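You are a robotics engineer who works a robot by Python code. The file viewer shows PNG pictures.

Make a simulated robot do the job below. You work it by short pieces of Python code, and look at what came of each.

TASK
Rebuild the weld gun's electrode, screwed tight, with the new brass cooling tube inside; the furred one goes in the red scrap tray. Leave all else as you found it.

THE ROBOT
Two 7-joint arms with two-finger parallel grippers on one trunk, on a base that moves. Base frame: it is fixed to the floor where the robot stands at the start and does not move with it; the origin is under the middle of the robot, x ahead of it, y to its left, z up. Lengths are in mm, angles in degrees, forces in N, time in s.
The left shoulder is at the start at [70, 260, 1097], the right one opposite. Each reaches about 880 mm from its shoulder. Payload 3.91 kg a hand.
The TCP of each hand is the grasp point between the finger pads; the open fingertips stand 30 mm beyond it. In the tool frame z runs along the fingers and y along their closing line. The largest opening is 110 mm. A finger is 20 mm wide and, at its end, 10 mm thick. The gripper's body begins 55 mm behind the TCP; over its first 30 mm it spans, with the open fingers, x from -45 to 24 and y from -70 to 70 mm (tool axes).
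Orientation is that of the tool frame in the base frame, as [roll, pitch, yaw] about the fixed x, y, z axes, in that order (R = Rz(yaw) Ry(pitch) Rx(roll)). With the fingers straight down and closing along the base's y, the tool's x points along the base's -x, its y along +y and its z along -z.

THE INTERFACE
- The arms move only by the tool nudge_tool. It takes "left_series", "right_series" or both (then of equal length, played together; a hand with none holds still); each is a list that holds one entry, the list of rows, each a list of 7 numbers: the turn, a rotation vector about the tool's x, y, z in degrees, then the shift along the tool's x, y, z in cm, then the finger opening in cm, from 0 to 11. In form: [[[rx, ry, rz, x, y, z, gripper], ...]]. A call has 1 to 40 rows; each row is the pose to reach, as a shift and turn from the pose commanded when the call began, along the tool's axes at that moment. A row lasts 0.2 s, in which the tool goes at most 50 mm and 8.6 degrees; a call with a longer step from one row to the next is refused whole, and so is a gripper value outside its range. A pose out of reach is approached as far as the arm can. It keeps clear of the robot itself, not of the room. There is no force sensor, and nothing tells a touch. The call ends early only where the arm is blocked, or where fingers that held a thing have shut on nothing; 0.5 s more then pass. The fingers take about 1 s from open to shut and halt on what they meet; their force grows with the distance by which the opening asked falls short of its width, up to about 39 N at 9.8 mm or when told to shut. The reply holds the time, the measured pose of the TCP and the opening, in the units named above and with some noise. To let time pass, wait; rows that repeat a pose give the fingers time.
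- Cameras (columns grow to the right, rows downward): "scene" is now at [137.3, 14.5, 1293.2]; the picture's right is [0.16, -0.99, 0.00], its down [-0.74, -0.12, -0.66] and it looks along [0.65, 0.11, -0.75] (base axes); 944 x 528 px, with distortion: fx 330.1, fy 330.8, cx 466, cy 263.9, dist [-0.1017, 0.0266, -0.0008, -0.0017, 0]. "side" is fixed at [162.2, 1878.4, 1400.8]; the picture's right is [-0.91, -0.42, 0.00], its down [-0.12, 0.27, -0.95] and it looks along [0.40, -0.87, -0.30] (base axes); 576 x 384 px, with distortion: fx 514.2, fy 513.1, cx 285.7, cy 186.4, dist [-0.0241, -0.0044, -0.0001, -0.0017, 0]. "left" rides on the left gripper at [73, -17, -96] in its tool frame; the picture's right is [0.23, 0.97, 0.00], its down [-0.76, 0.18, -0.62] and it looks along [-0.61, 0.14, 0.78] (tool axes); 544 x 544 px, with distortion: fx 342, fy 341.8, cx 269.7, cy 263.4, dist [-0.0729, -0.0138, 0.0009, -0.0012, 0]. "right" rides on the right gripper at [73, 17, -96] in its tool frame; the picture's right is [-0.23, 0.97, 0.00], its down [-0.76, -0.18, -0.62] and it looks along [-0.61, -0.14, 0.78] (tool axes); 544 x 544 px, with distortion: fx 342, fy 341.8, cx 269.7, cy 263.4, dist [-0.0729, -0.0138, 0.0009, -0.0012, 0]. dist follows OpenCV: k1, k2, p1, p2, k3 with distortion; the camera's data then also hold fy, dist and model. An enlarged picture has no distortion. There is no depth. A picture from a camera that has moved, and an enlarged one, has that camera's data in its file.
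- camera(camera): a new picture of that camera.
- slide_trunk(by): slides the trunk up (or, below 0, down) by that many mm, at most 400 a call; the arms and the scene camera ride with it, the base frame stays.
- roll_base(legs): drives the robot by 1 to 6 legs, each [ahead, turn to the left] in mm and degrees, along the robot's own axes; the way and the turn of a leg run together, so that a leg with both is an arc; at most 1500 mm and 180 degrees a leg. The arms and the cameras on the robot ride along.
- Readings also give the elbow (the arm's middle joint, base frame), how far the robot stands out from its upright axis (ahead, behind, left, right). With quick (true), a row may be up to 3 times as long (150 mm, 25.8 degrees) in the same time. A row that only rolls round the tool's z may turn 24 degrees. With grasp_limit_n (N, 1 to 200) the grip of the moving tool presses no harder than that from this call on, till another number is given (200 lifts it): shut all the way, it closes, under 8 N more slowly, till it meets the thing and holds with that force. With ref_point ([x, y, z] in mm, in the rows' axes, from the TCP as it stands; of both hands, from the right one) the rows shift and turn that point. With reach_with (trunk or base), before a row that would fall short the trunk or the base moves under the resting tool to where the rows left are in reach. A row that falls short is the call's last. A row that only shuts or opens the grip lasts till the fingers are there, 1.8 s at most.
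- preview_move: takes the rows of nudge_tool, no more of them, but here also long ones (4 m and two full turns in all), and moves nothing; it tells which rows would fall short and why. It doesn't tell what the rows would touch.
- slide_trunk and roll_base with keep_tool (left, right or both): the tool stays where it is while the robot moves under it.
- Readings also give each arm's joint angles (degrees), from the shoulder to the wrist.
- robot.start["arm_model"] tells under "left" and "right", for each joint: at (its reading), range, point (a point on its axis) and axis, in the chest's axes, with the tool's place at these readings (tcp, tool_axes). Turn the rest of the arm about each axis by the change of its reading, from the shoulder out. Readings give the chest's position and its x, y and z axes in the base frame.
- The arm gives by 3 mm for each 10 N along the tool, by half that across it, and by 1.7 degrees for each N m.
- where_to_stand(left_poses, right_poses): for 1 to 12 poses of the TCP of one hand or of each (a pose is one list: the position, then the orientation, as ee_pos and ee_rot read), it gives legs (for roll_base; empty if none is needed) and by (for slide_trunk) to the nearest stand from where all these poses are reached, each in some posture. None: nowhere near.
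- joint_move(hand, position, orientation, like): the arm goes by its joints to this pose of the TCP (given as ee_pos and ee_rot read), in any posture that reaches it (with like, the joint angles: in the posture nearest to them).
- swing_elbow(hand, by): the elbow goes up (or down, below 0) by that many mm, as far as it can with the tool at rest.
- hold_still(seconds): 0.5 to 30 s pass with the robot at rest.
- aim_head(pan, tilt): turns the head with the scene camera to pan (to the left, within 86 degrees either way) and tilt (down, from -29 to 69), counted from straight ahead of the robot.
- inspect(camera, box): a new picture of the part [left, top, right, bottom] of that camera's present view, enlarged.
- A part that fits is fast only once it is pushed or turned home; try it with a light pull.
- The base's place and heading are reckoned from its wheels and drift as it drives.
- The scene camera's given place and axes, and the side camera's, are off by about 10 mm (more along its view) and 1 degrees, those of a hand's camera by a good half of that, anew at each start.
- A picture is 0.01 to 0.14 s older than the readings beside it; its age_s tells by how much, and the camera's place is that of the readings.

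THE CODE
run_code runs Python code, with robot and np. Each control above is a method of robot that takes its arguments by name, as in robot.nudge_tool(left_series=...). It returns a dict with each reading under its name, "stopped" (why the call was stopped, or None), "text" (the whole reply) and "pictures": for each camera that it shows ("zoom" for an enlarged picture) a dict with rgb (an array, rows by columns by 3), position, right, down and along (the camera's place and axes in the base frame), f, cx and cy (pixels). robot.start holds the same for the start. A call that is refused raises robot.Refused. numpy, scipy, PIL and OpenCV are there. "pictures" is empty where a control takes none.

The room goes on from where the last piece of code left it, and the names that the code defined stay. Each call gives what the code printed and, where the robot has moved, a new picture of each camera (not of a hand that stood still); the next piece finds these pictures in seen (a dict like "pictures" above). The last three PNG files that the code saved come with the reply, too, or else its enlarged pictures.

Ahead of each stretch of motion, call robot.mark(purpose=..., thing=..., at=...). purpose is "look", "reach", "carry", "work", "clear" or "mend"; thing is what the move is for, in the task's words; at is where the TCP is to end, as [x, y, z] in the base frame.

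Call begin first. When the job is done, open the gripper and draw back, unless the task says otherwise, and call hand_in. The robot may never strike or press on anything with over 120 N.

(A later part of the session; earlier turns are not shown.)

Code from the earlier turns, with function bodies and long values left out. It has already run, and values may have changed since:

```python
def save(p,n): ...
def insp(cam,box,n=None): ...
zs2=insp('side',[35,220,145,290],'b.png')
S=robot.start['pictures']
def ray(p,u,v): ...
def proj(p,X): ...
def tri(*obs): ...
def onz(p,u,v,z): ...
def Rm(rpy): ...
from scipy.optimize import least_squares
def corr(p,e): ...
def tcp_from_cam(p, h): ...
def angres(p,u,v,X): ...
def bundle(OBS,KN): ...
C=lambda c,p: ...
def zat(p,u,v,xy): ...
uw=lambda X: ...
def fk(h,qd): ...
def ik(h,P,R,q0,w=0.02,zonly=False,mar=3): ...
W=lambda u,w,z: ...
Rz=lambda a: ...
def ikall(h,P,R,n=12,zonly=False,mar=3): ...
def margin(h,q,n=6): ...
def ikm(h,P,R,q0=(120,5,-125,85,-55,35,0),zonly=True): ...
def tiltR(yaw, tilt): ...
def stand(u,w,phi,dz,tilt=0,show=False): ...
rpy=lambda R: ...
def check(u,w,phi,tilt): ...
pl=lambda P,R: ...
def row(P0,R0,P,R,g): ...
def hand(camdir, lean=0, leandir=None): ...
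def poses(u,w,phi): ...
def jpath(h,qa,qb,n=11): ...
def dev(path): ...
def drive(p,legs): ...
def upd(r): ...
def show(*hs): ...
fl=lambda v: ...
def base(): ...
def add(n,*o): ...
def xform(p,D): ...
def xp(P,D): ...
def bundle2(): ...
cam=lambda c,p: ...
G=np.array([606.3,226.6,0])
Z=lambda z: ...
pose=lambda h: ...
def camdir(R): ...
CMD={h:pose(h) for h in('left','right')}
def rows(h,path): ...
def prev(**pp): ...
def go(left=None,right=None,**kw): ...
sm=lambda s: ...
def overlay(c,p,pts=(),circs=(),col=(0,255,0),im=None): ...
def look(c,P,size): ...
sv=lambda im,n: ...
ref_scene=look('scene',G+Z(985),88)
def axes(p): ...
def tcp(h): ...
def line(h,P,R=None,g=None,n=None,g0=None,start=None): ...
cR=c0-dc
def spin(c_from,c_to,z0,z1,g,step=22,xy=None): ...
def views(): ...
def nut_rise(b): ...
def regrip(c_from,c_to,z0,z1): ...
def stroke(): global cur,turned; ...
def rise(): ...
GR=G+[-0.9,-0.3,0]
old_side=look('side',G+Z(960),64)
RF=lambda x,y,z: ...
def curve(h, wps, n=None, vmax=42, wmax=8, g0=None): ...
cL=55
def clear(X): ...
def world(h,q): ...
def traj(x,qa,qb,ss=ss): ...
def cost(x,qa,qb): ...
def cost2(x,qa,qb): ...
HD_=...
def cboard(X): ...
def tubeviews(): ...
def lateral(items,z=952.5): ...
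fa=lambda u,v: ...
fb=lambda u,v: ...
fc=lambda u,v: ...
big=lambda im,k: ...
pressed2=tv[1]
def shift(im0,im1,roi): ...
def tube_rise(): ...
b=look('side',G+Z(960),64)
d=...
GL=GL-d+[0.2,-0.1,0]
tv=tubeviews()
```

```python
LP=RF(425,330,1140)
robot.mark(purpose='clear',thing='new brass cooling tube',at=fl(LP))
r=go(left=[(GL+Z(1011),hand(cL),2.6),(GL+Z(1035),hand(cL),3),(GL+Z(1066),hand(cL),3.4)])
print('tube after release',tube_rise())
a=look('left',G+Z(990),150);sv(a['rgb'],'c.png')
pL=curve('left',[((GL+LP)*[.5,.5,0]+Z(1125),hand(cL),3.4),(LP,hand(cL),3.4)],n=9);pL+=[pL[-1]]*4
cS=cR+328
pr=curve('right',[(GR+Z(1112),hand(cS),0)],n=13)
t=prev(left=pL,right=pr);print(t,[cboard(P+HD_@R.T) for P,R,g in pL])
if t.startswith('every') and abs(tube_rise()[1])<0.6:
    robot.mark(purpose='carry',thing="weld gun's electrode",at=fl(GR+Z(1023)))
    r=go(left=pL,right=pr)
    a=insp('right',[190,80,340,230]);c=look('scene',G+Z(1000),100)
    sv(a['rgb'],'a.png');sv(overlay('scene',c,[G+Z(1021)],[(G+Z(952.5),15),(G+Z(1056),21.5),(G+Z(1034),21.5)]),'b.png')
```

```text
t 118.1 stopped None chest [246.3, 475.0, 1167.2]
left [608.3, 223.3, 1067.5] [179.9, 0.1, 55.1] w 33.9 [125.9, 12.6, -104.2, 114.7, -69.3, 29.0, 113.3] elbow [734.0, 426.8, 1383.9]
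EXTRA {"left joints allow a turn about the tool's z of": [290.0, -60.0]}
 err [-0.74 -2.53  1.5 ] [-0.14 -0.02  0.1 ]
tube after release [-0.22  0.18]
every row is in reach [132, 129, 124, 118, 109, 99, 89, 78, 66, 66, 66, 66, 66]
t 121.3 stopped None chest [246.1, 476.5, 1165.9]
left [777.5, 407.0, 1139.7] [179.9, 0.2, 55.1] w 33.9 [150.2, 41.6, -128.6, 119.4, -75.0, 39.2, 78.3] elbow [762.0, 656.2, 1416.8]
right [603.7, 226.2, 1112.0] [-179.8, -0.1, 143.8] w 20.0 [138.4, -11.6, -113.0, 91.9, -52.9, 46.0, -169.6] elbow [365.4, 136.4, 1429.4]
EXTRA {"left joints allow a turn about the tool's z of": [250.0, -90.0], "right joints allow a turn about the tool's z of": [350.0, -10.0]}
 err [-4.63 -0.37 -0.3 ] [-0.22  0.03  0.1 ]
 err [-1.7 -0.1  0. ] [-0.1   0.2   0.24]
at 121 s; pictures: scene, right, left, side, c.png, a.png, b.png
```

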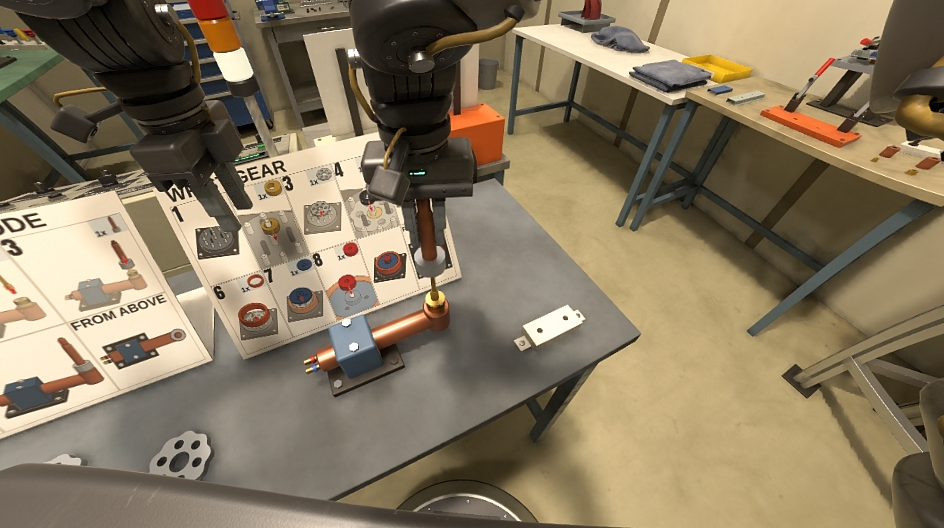

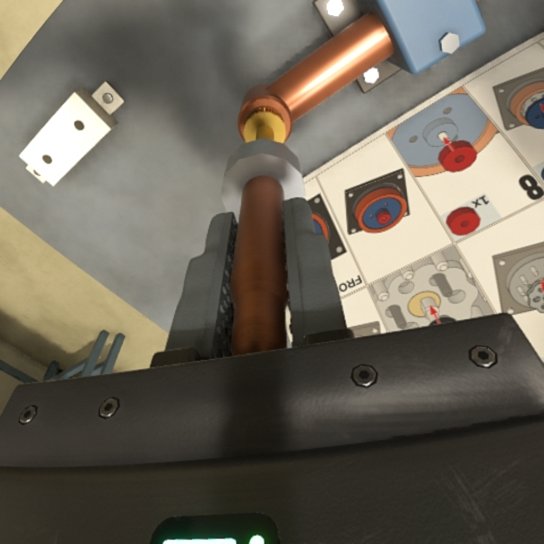

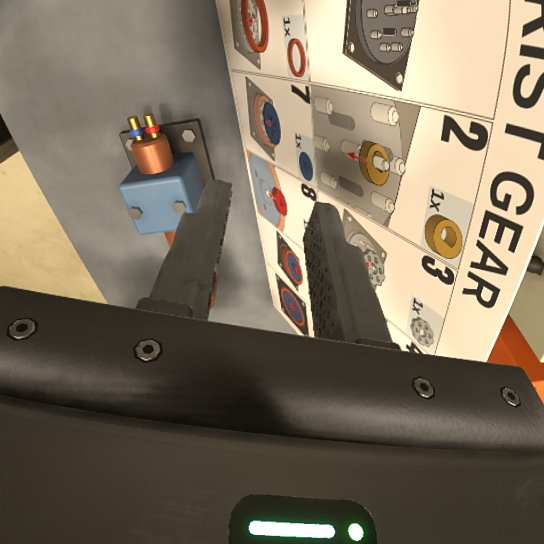

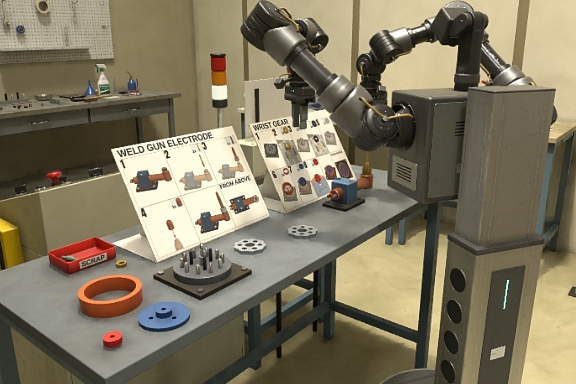

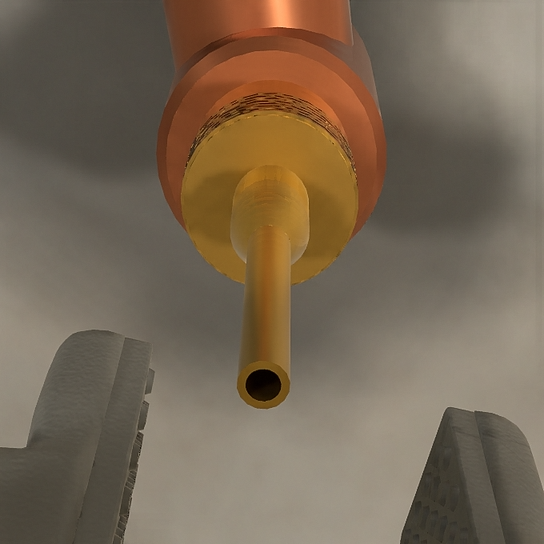

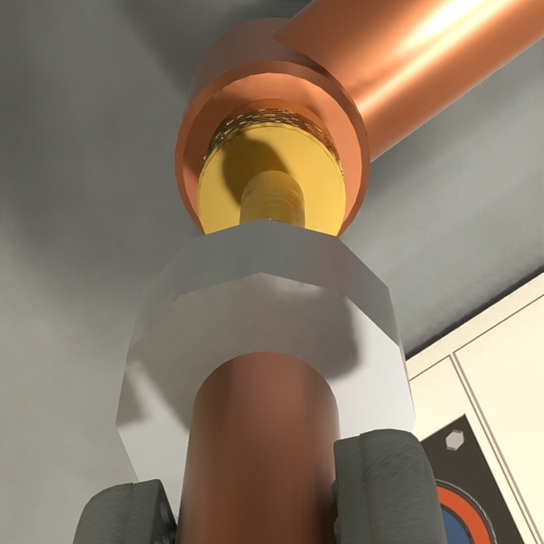

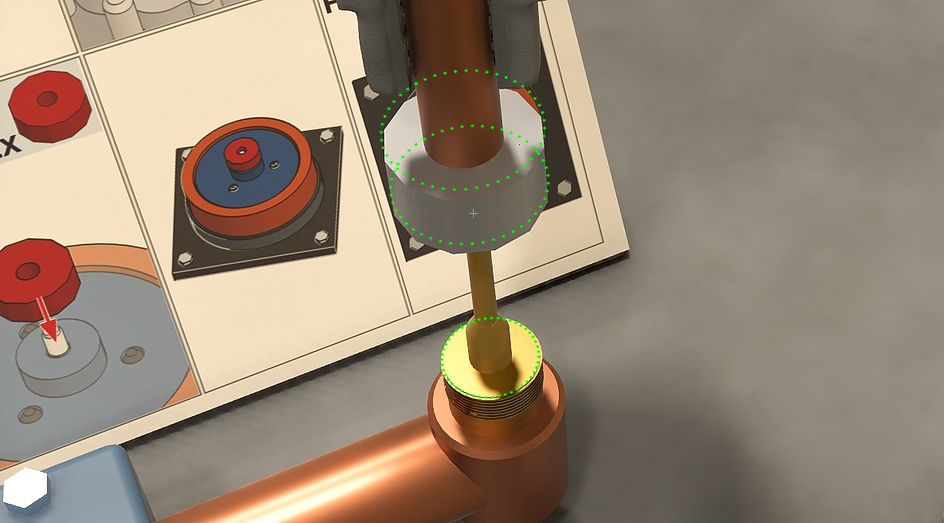

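```python
def circ(q,pts,z,rad=None):
    X=np.array([onz(q,u,v,z)[:2] for u,v in pts])
    s=least_squares(lambda x:np.r_[np.linalg.norm(X-x[:2],axis=1)-x[2],0 if rad is None else 10*(x[2]-rad)],np.r_[X.mean(0),15]);return s.x
q=cam('right',a)
st_=circ(q,[(198,197),(272,124),(346,197),(219,145),(324,146),(204,228),(340,228)],952.5)
nt_=circ(q,[(117,428),(126,358),(179,296),(262,272),(345,291),(403,349),(416,420)],1051.7)
print(st_,nt_,nt_-st_)
q=cam('scene',c)
st2=onz(q,491,356.5,952.5);nt2=onz(q,464,140,1051.7);print(st2,nt2,nt2-st2)
print(tcp('right')[0],rpy(tcp('right')[1]))
```

```text
[606.72 226.53  15.4 ] [606.05 227.19  21.55] [-0.67  0.66  6.15]
[606.05 226.35 952.5 ] [ 605.89  226.88 1051.7 ] [-0.16  0.53 99.2 ]
[ 606.09  227.55 1110.39] [-179.81   -0.05  143.65]
at 121 s; pictures: none, as the robot has not moved
```

```python
GR=GR+[0.4,-0.6,0]
robot.mark(purpose='carry',thing="weld gun's electrode",at=fl(GR+Z(1023)))
path=[(GR+Z(z),hand(cS),0) for z in(1104,1094,1084,1074,1062,1050,1042,1038)]
print(prev(right=path));r=go(right=path)
def nutviews():
    a=insp('right',[190,80,340,230]);b=look('side',G+Z(960),64);c=look('scene',G+Z(960),88)
    sv(a['rgb'],'a.png');sv(big(b['rgb'][140:280,220:355],6),'b.png');sv(big(c['rgb'][112:412,327:627],3),'c.png');return a,b,c
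nv=nutviews()
```

```text
every row is in reach
t 123.3 stopped None chest [246.0, 476.3, 1165.9]
right [604.7, 224.8, 1040.1] [180.0, -0.1, 143.7] w 20.0 [130.7, -12.5, -115.1, 96.1, -50.5, 35.9, -166.4] elbow [391.5, 115.8, 1393.9]
EXTRA {"right joints allow a turn about the tool's z of": [350.0, -10.0]}
 err [-1.1 -0.9  2.1] [0.06 0.08 0.14]
at 123 s; pictures: scene, right, side, a.png, b.png, c.png
```

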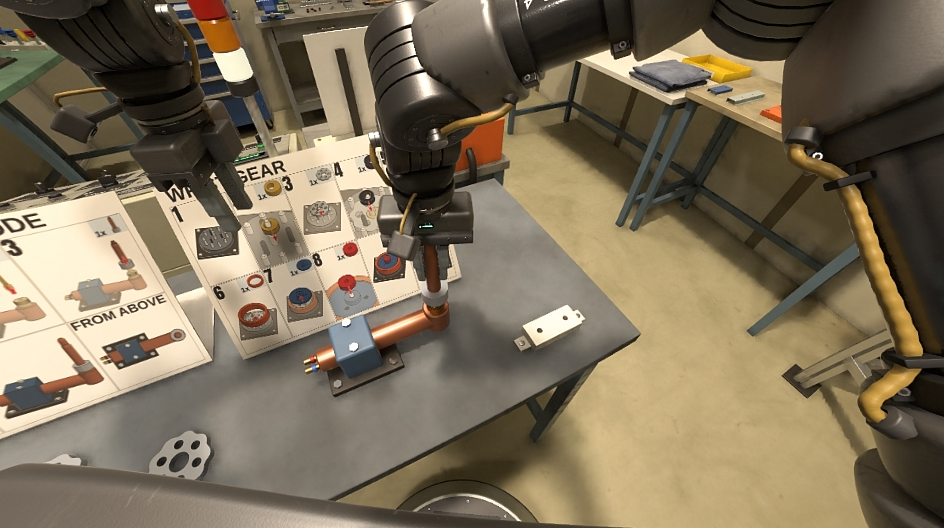

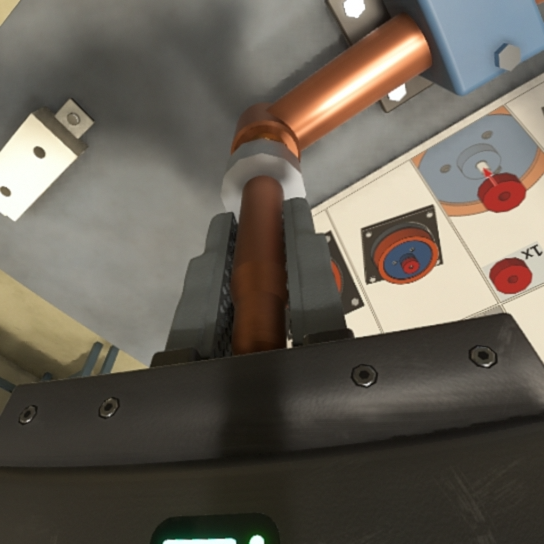

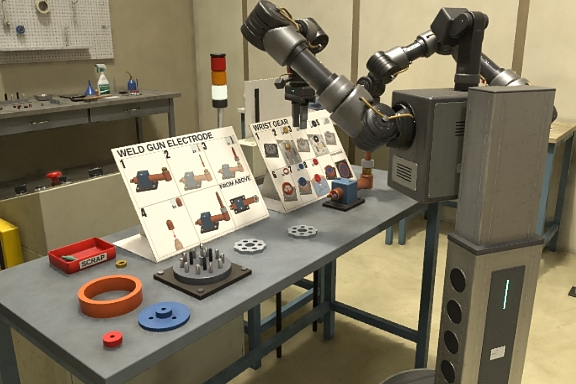

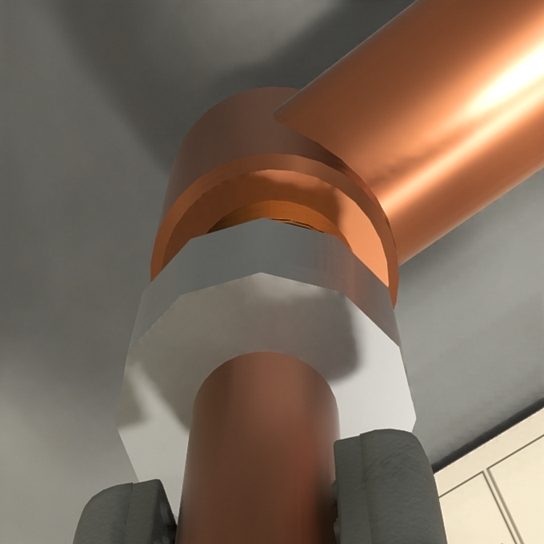

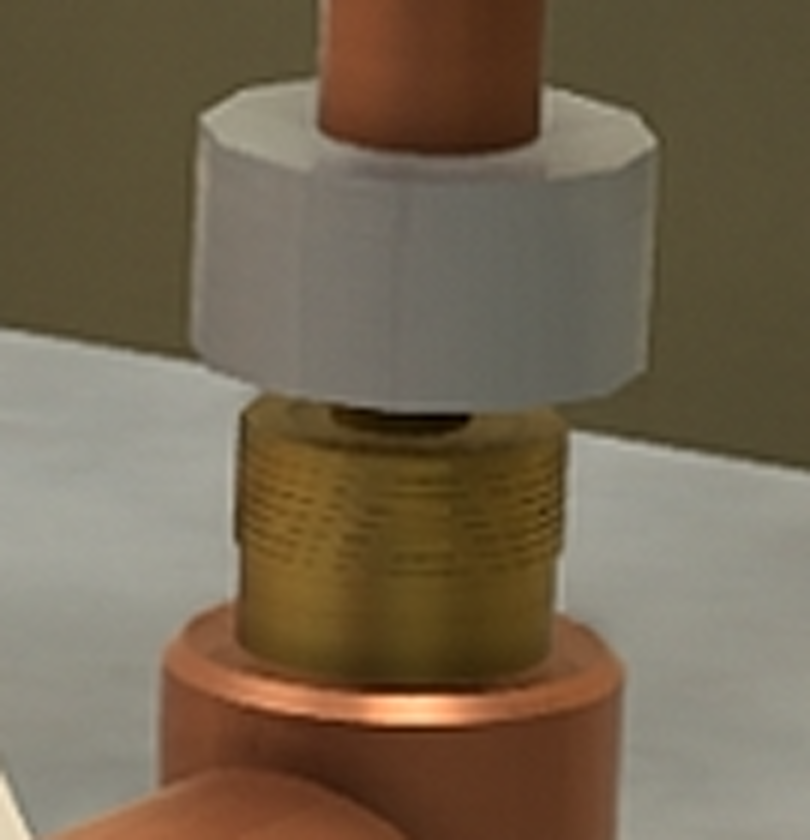

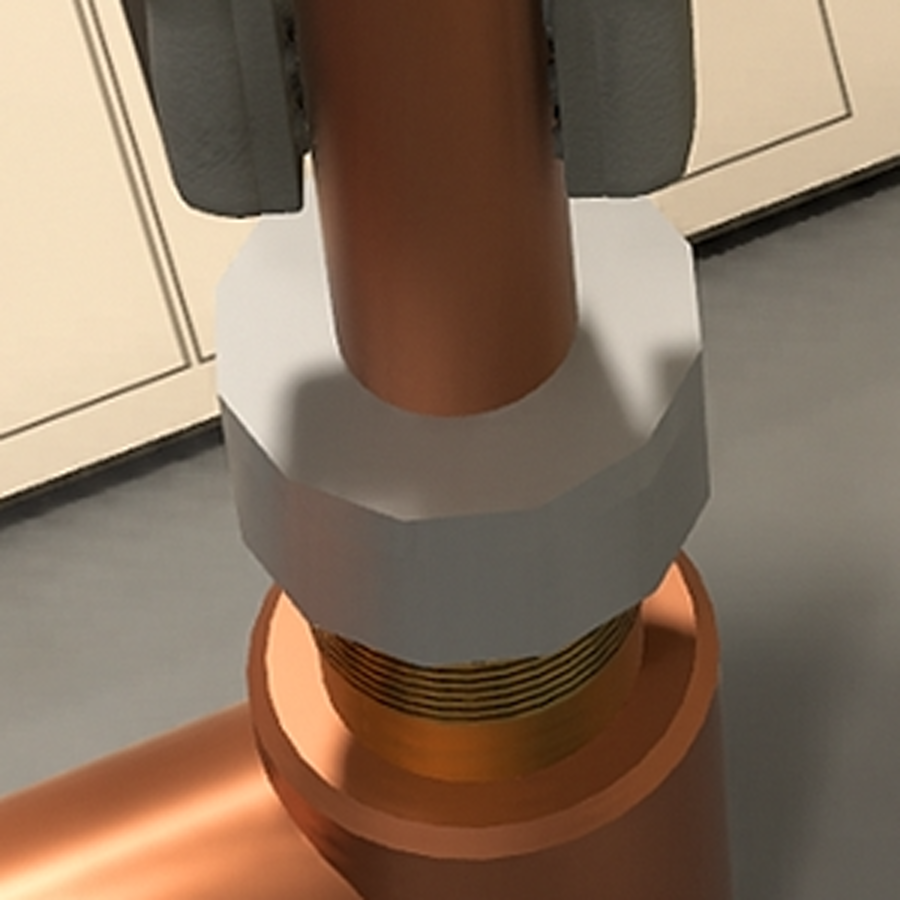

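```python
gb=lambda u,v:(u/6+220,v/6+140);gc=lambda u,v:(u/3+327,v/3+112)
d=lateral([('side',nv[1],gb(393,668),gb(419,352)),('scene',nv[2],gc(484,662),gc(458,322))],z=926.5)
print(rise())
GR=GR-d
r=go(right=[(GR+Z(z),hand(cS),0) for z in(1037,1035,1032,1029,1026,1023,1021)]);print(rise())
nv=nutviews()
```

```text
side [0.96 0.27] -0.99
scene [0.52 0.85] -1.27
offset [-0.74 -1.03] res [-0. -0.]
22.59
t 124.8 stopped None chest [246.9, 474.0, 1166.8]
right [606.4, 224.3, 1023.7] [179.9, -0.2, 143.7] w 20.1 [129.0, -13.2, -115.8, 96.1, -50.1, 34.1, -165.9] elbow [396.4, 118.3, 1381.3]
EXTRA {"right joints allow a turn about the tool's z of": [350.0, -10.0]}
 err [-0.14 -2.43  2.7 ] [0.2  0.1  0.14]
6.02
at 125 s; pictures: scene, right, side, a.png, b.png, c.png
```

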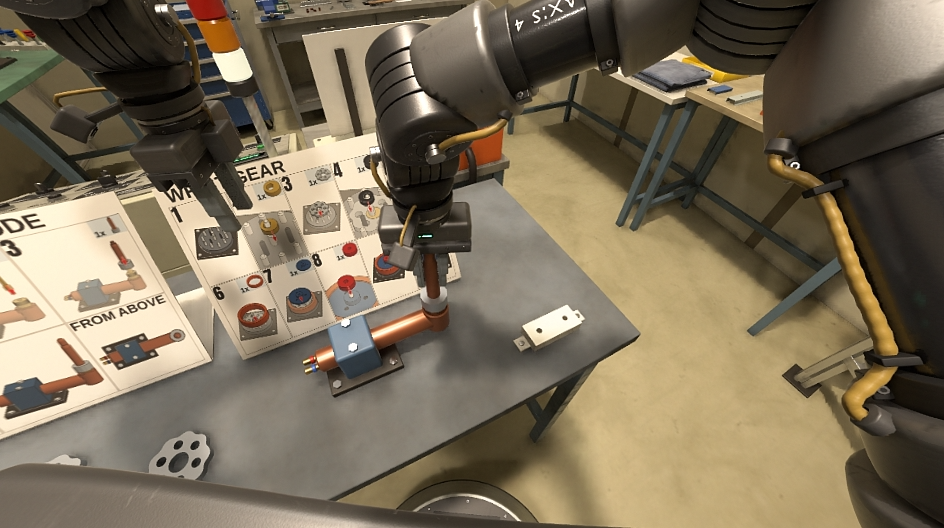

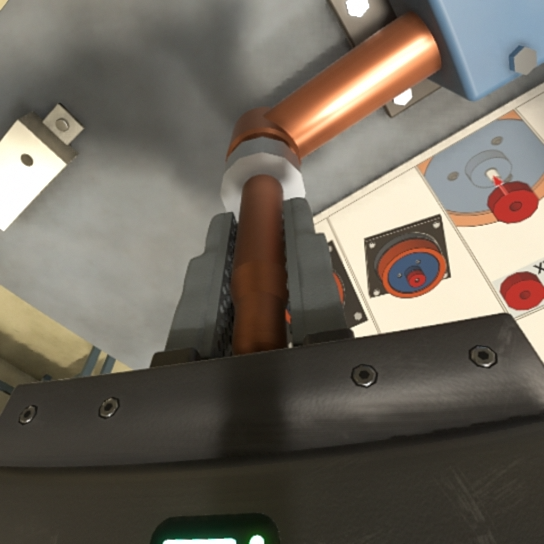

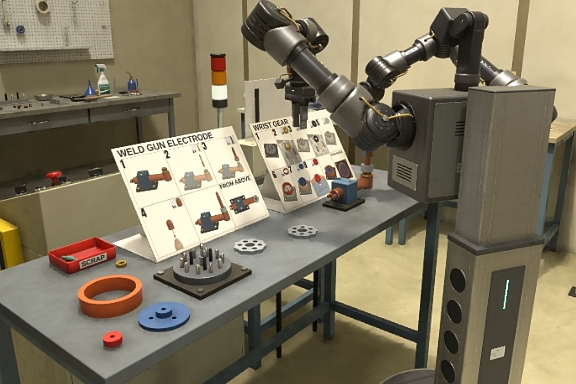

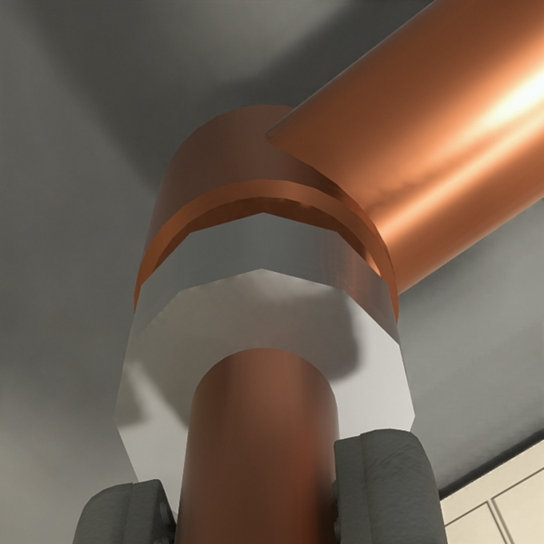

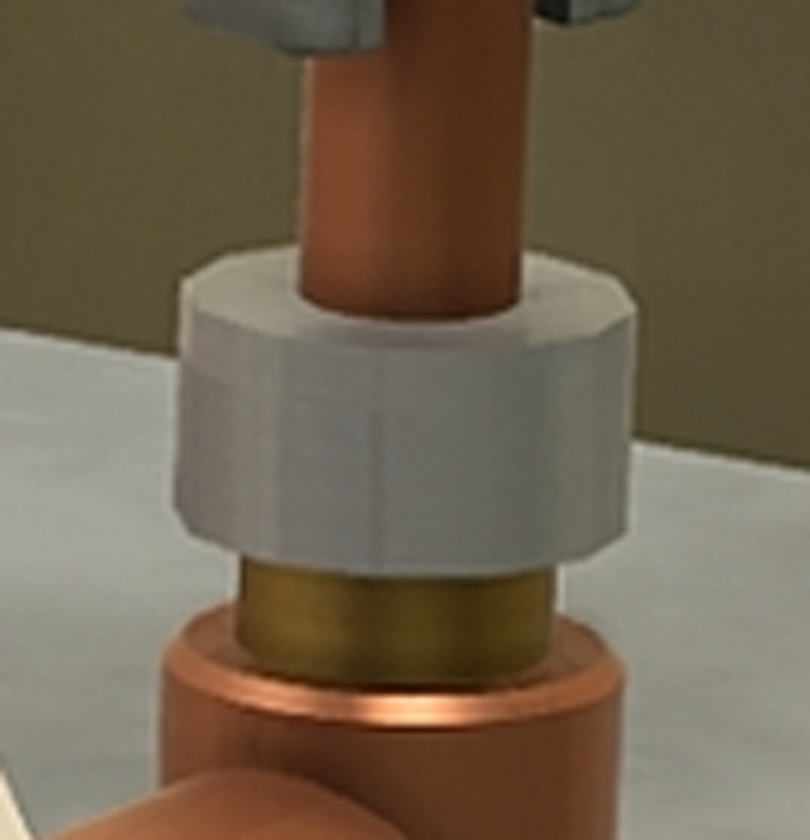

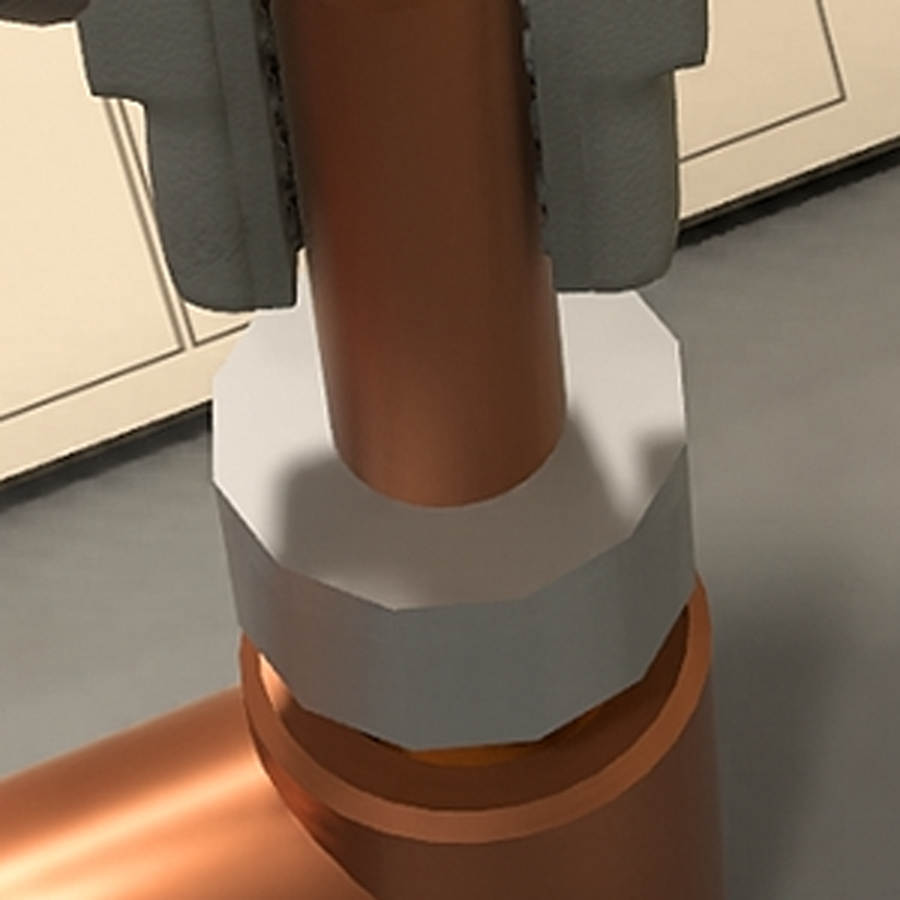

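```python
print(GR)
robot.mark(purpose='work',thing="weld gun's electrode",at=fl(G+Z(1020)))
cE=cR-4
path=spin(cS,cS-24,1021,1020.8,0,12,xy=GR)+spin(cS-24,cE,1020.8,1019.7,0,22)
t=prev(right=path);print(t)
r=go(right=path);cur=cE;on=cS-cE;print(on,rise(),6-on/240)
v=views()
```

```text
[606.54 226.73   0.  ]
every row is in reach
t 128.5 stopped None chest [247.3, 476.1, 1166.9]
right [605.9, 223.8, 1022.0] [180.0, 0.1, 171.4] w 20.0 [118.5, -10.6, -102.1, 93.1, -70.6, 26.9, 158.9] elbow [413.1, 81.4, 1335.5]
EXTRA {"right joints allow a turn about the tool's z of": [10.0, -180.0]}
 err [-0.4 -2.8  2.3] [-0.01 -0.1  -0.16]
332.0 4.65 4.616666666666667
at 129 s; pictures: scene, right, side, a.png, b.png, c.png
```

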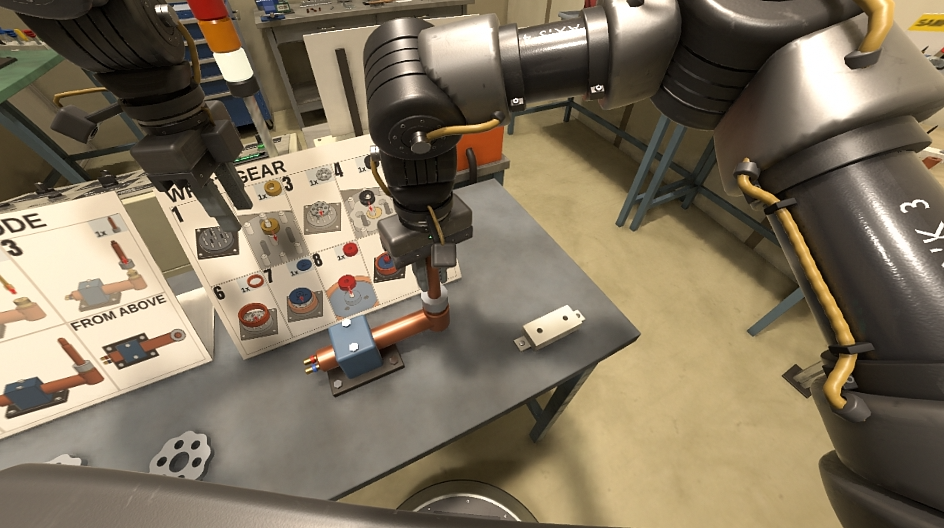

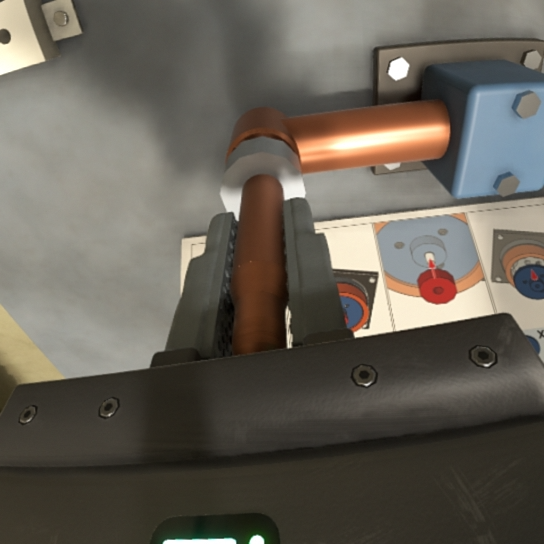

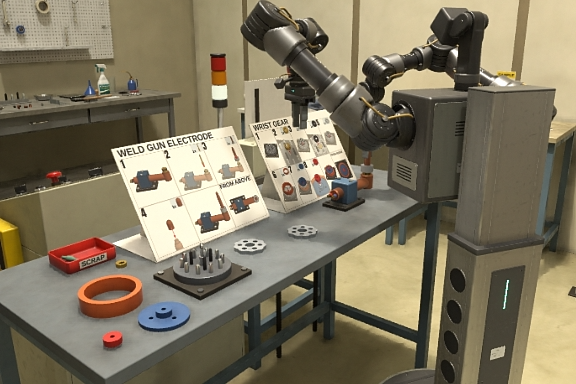

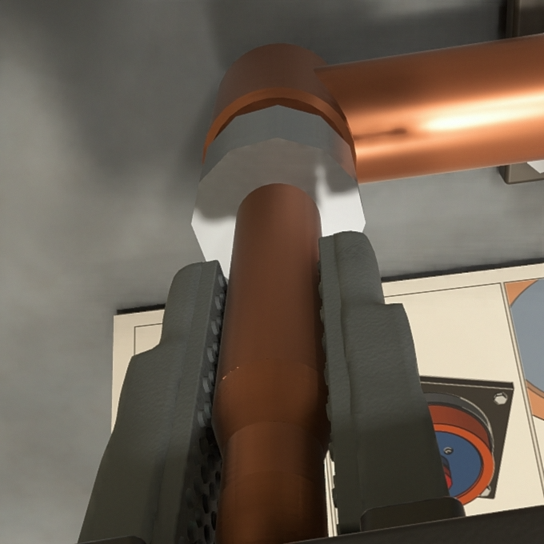

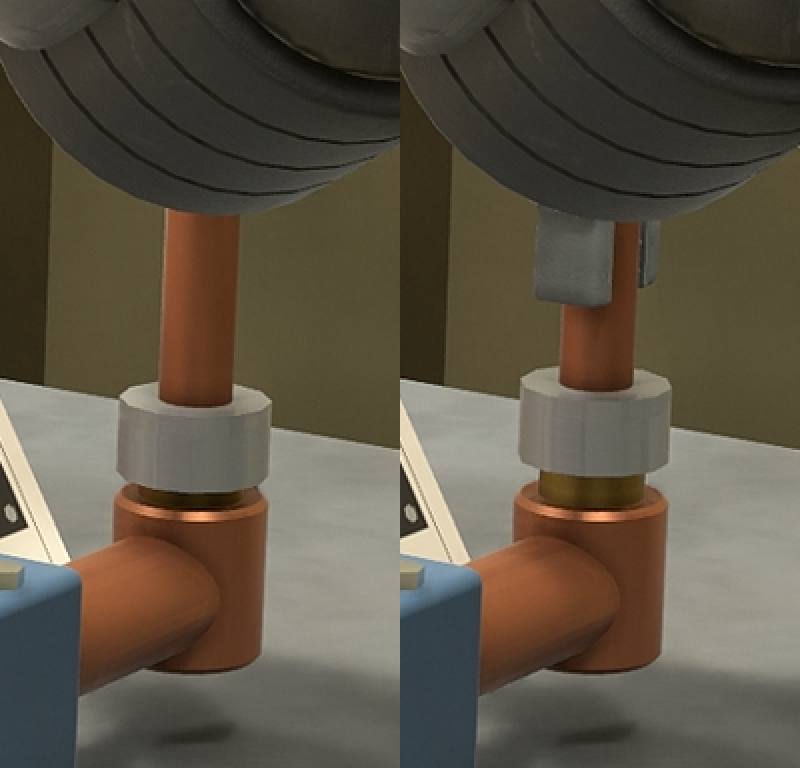

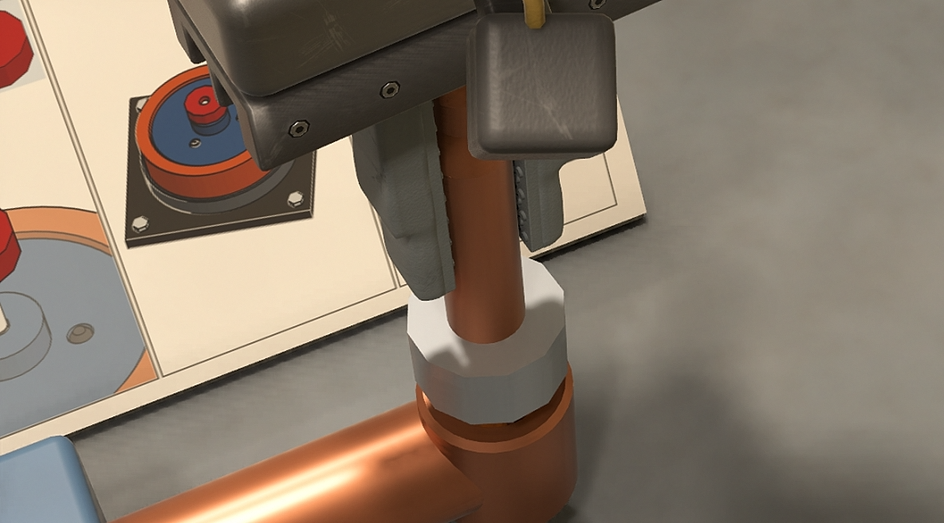

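```python
cS2=cR+318
for k in range(3):
    z0=1017+6-on/240
    robot.mark(purpose='work',thing="weld gun's electrode",at=fl(G+Z(z0-1.3)))
    path=regrip(cur,cS2,CMD['right'][0][2],z0)+spin(cS2,cE,z0,z0-2.3,0,22)
    t=prev(right=path)
    if not t.startswith('every'): print(t);break
    r=go(right=path);cur=cE;on+=cS2-cE;h=rise();print('on',on,'rise',h,'expected',round(6-on/240,2))
    if r['stopped'] or abs(h-(6-on/240))>0.4: break
v=views()
```

```text
t 136.4 stopped None chest [247.3, 475.7, 1166.6]
right [606.5, 224.8, 1021.9] [180.0, 0.0, 171.7] w 20.0 [117.4, -10.5, -100.8, 93.0, -72.4, 26.0, 158.2] elbow [413.7, 84.0, 1328.0]
EXTRA {"right joints allow a turn about the tool's z of": [10.0, -190.0]}
 err [ 0.2  -1.8   2.58] [ 0.   -0.    0.14]
on 654.0 rise 3.34 expected 3.28
t 144.2 stopped None chest [245.7, 476.8, 1166.2]
right [605.1, 224.8, 1019.4] [-180.0, 0.2, 171.4] w 20.1 [118.7, -10.6, -102.4, 93.6, -70.0, 26.8, 159.4] elbow [410.5, 83.6, 1336.2]
EXTRA {"right joints allow a turn about the tool's z of": [10.0, -180.0]}
 err [-1.2  -1.8   1.42] [-0.03 -0.2  -0.16]
on 976.0 rise 2.03 expected 1.93
t 152.1 stopped None chest [245.7, 476.4, 1166.6]
right [605.6, 225.7, 1018.8] [180.0, 0.0, 171.6] w 20.3 [117.0, -10.6, -100.6, 93.0, -72.7, 25.5, 158.3] elbow [412.7, 81.2, 1327.1]
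EXTRA {"right joints allow a turn about the tool's z of": [10.0, -190.0]}
 err [-0.7  -0.9   2.17] [ 0.   -0.    0.04]
on 1298.0 rise 0.6 expected 0.59
at 152 s; pictures: scene, right, side, a.png, b.png, c.png
```

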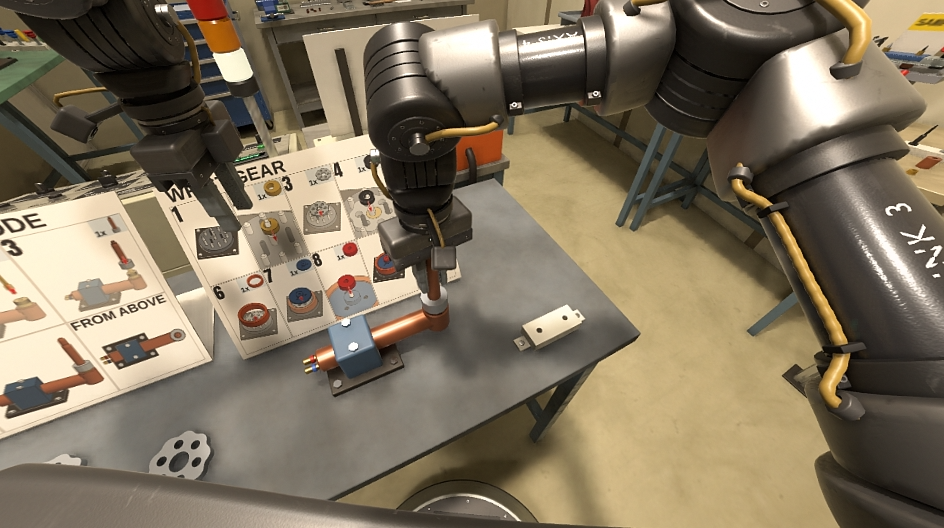

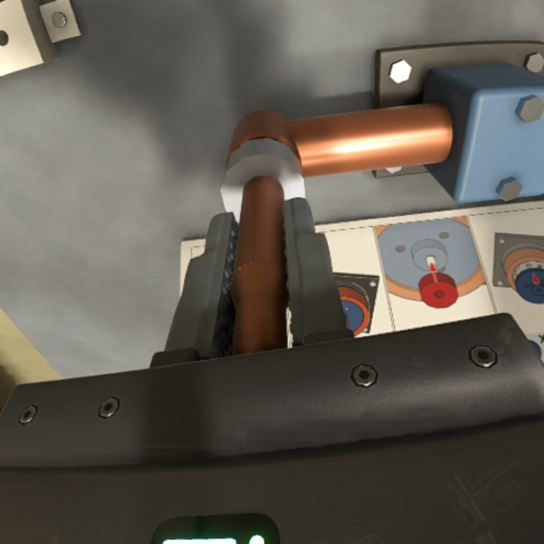

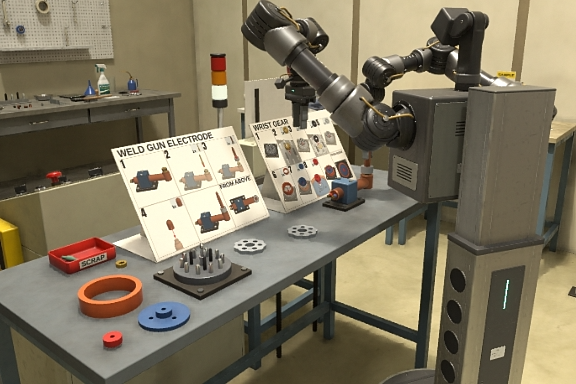

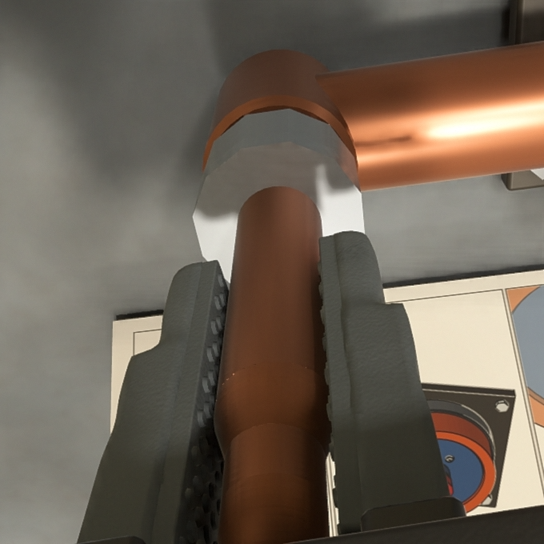

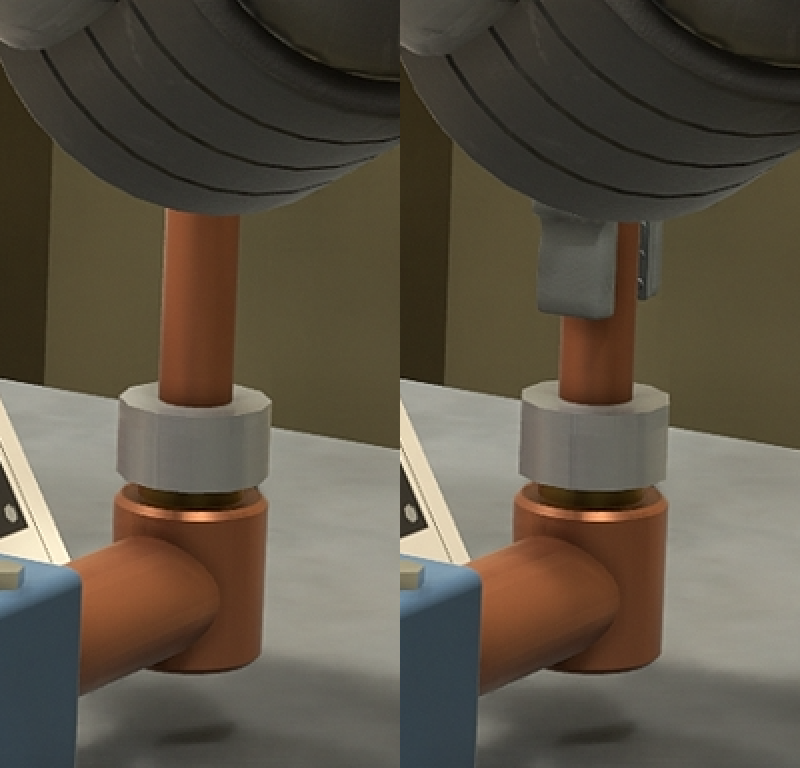

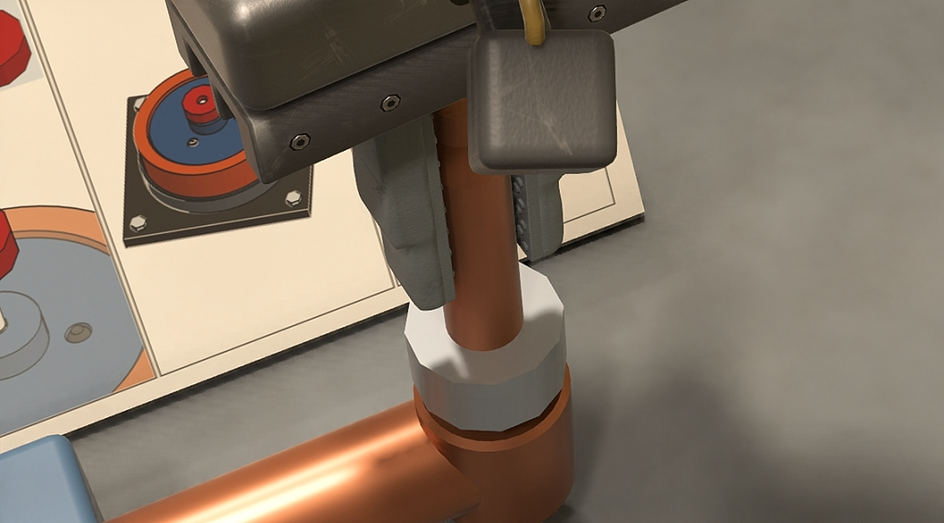

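```python
c1=cE+215
robot.mark(purpose='work',thing="weld gun's electrode",at=fl(G+Z(1016)))
path=regrip(cur,c1,CMD['right'][0][2],1017)+spin(c1,c1-126,1017,1015.8,0,21)+spin(c1-126,c1-158,1015.8,1015.6,0,8)
print(prev(right=path));r=go(right=path);cur=c1-158;print(rise())
n1=look('scene',G+Z(985),88);h1=insp('right',[190,100,340,250])
if not r['stopped']:
    r=go(right=spin(cur,cur-14,1015.6,1015.6,0,7));cur-=14;print(rise())
n2=look('scene',G+Z(985),88);h2=insp('right',[190,100,340,250])
sv(np.hstack([big(x['rgb'][240:470,385:595],2.5) for x in(ref_scene,n1,n2)]),'a.png');sv(np.hstack([h1['rgb'],h2['rgb']]),'b.png')
```

```text
every row is in reach
t 158.2 stopped None chest [246.4, 476.6, 1165.9]
right [604.1, 225.8, 1015.9] [-179.9, -0.2, -131.1] w 21.0 [118.7, -11.0, -103.2, 93.4, -69.4, 27.0, 102.0] elbow [413.1, 83.9, 1334.5]
EXTRA {"right joints allow a turn about the tool's z of": [70.0, -170.0]}
 err [-2.2 -0.8  0.3] [-0.22  0.06  0.34]
0.0
t 158.9 stopped None chest [247.4, 477.0, 1166.8]
right [604.5, 226.2, 1015.8] [-179.9, 0.0, -144.8] w 20.3 [117.7, -10.7, -102.0, 93.4, -70.8, 26.0, 115.4] elbow [417.1, 83.1, 1334.2]
EXTRA {"right joints allow a turn about the tool's z of": [60.0, -180.0]}
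 err [-1.8 -0.4  0.2] [-0.08 -0.06  0.64]
0.0
at 159 s; pictures: scene, right, side, a.png, b.png
```

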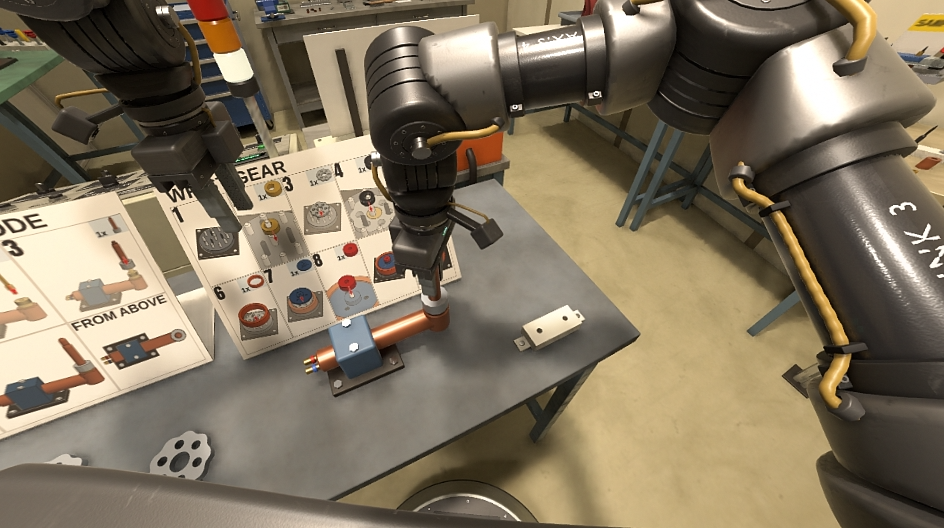

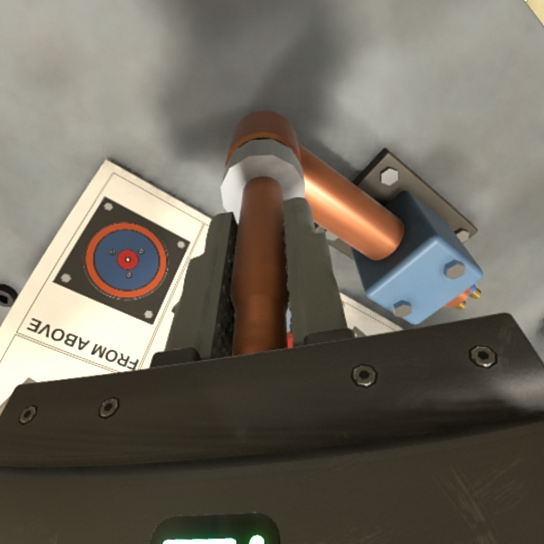

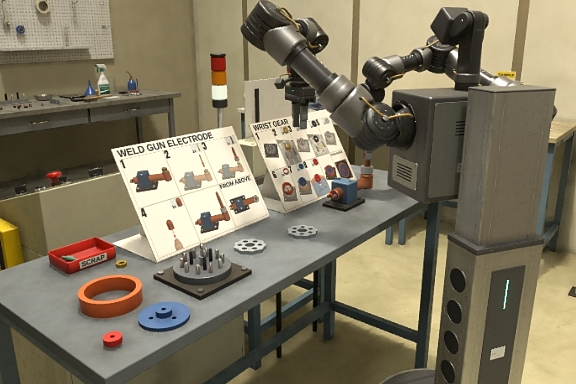

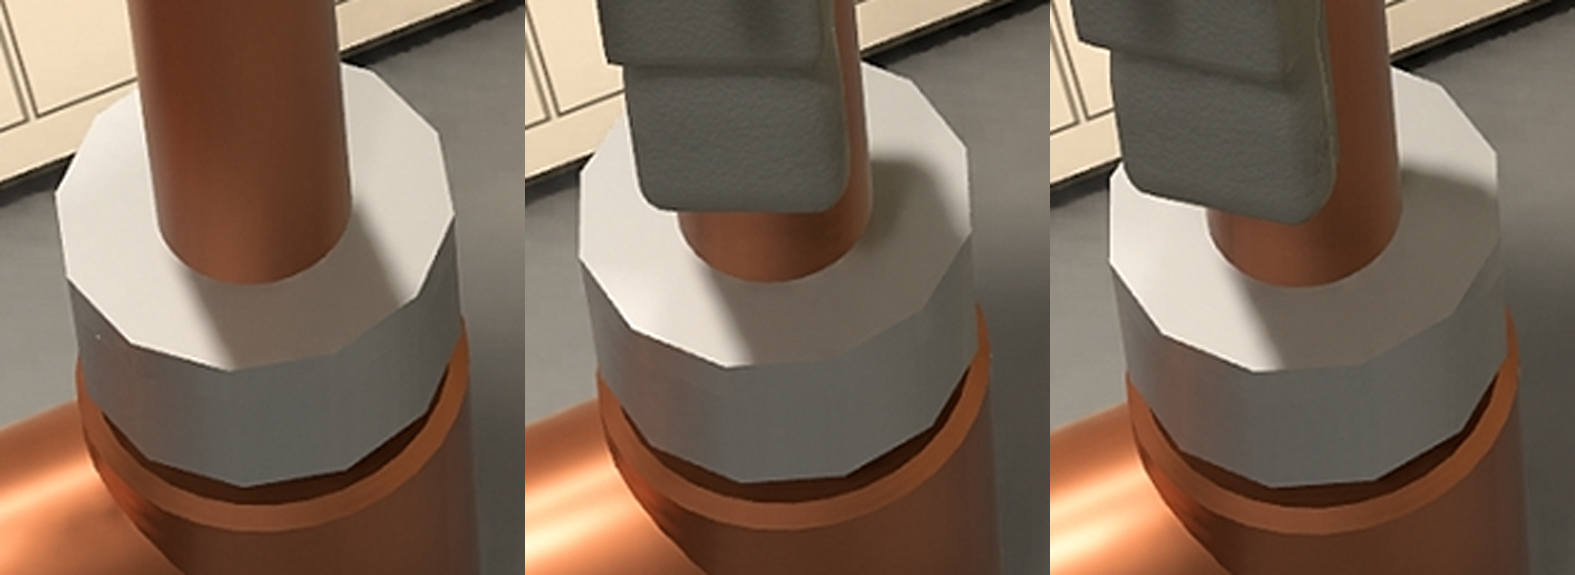

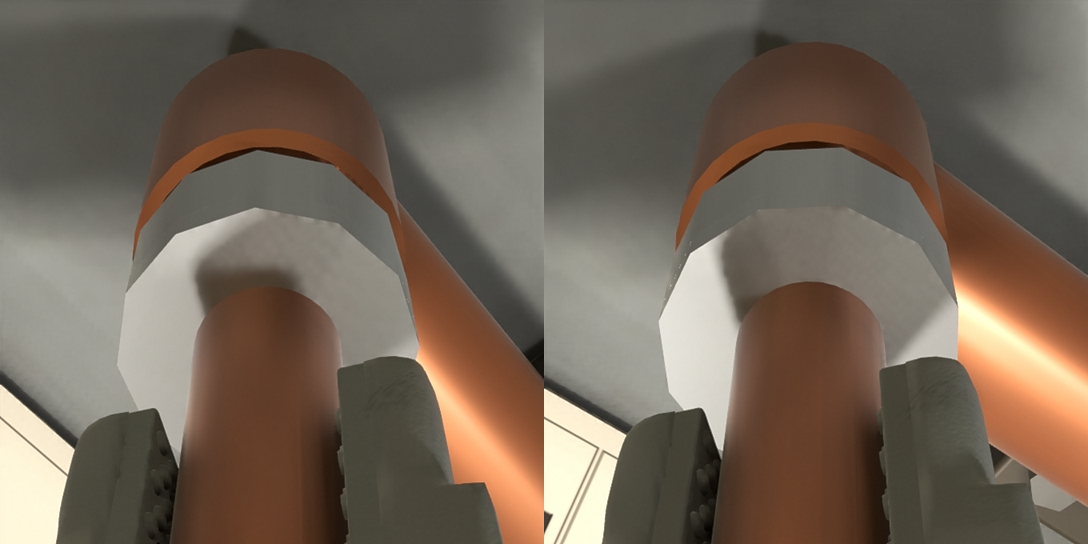

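```python
robot.mark(purpose='work',thing="weld gun's electrode",at=fl(G+Z(1018.5)))
r=go(right=[(G+Z(1018.5),hand(cur),0)]);h=rise();print('under pull',h)
if abs(h)<0.3:
    END=RF(410,-60,1150)
    robot.mark(purpose='clear',thing="weld gun's electrode",at=fl(END))
    path=[(G+Z(1018.5),hand(cur),4.2)]+curve('right',[(G+Z(1070),hand(cur),6),(G+Z(1112),hand(cur),8),(END,hand(cur),11)],g0=4.2,vmax=36)
    t=prev(right=path);print(t)
    if t.startswith('every'): r=go(right=path)
fin=look('scene',G+Z(985),88);print(rise())
sv(np.hstack([x['rgb'][:,300:660] for x in(ref_scene,fin)]),'a.png')
sv(np.hstack([S['side']['rgb'],robot.camera(camera='side')['pictures']['side']['rgb']]),'b.png')
sv(np.hstack([zs2['rgb'],insp('side',[35,220,145,290])['rgb']]),'c.png')
```

```text
t 159.4 stopped None chest [247.6, 476.8, 1166.6]
right [604.5, 226.1, 1015.8] [-180.0, 0.0, -145.0] w 20.1 [117.7, -10.7, -101.9, 93.4, -70.8, 26.0, 115.6] elbow [417.1, 83.1, 1334.2]
EXTRA {"right joints allow a turn about the tool's z of": [60.0, -180.0]}
 err [-1.8 -0.5 -2.7] [-0.   -0.    0.44]
under pull 0.0
every row is in reach
t 161.8 stopped None chest [247.3, 475.6, 1167.1]
right [495.5, 140.0, 1154.2] [180.0, 0.0, -145.4] w 110.1 [136.9, 10.7, -101.6, 109.8, -70.6, 42.4, 112.0] elbow [267.6, 28.3, 1438.3]
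EXTRA {"right joints allow a turn about the tool's z of": [60.0, -300.0]}
 err [ 0.27 -2.77  4.2 ] [0.   0.   0.04]
0.24
at 162 s; pictures: scene, right, side, a.png, b.png, c.png
```

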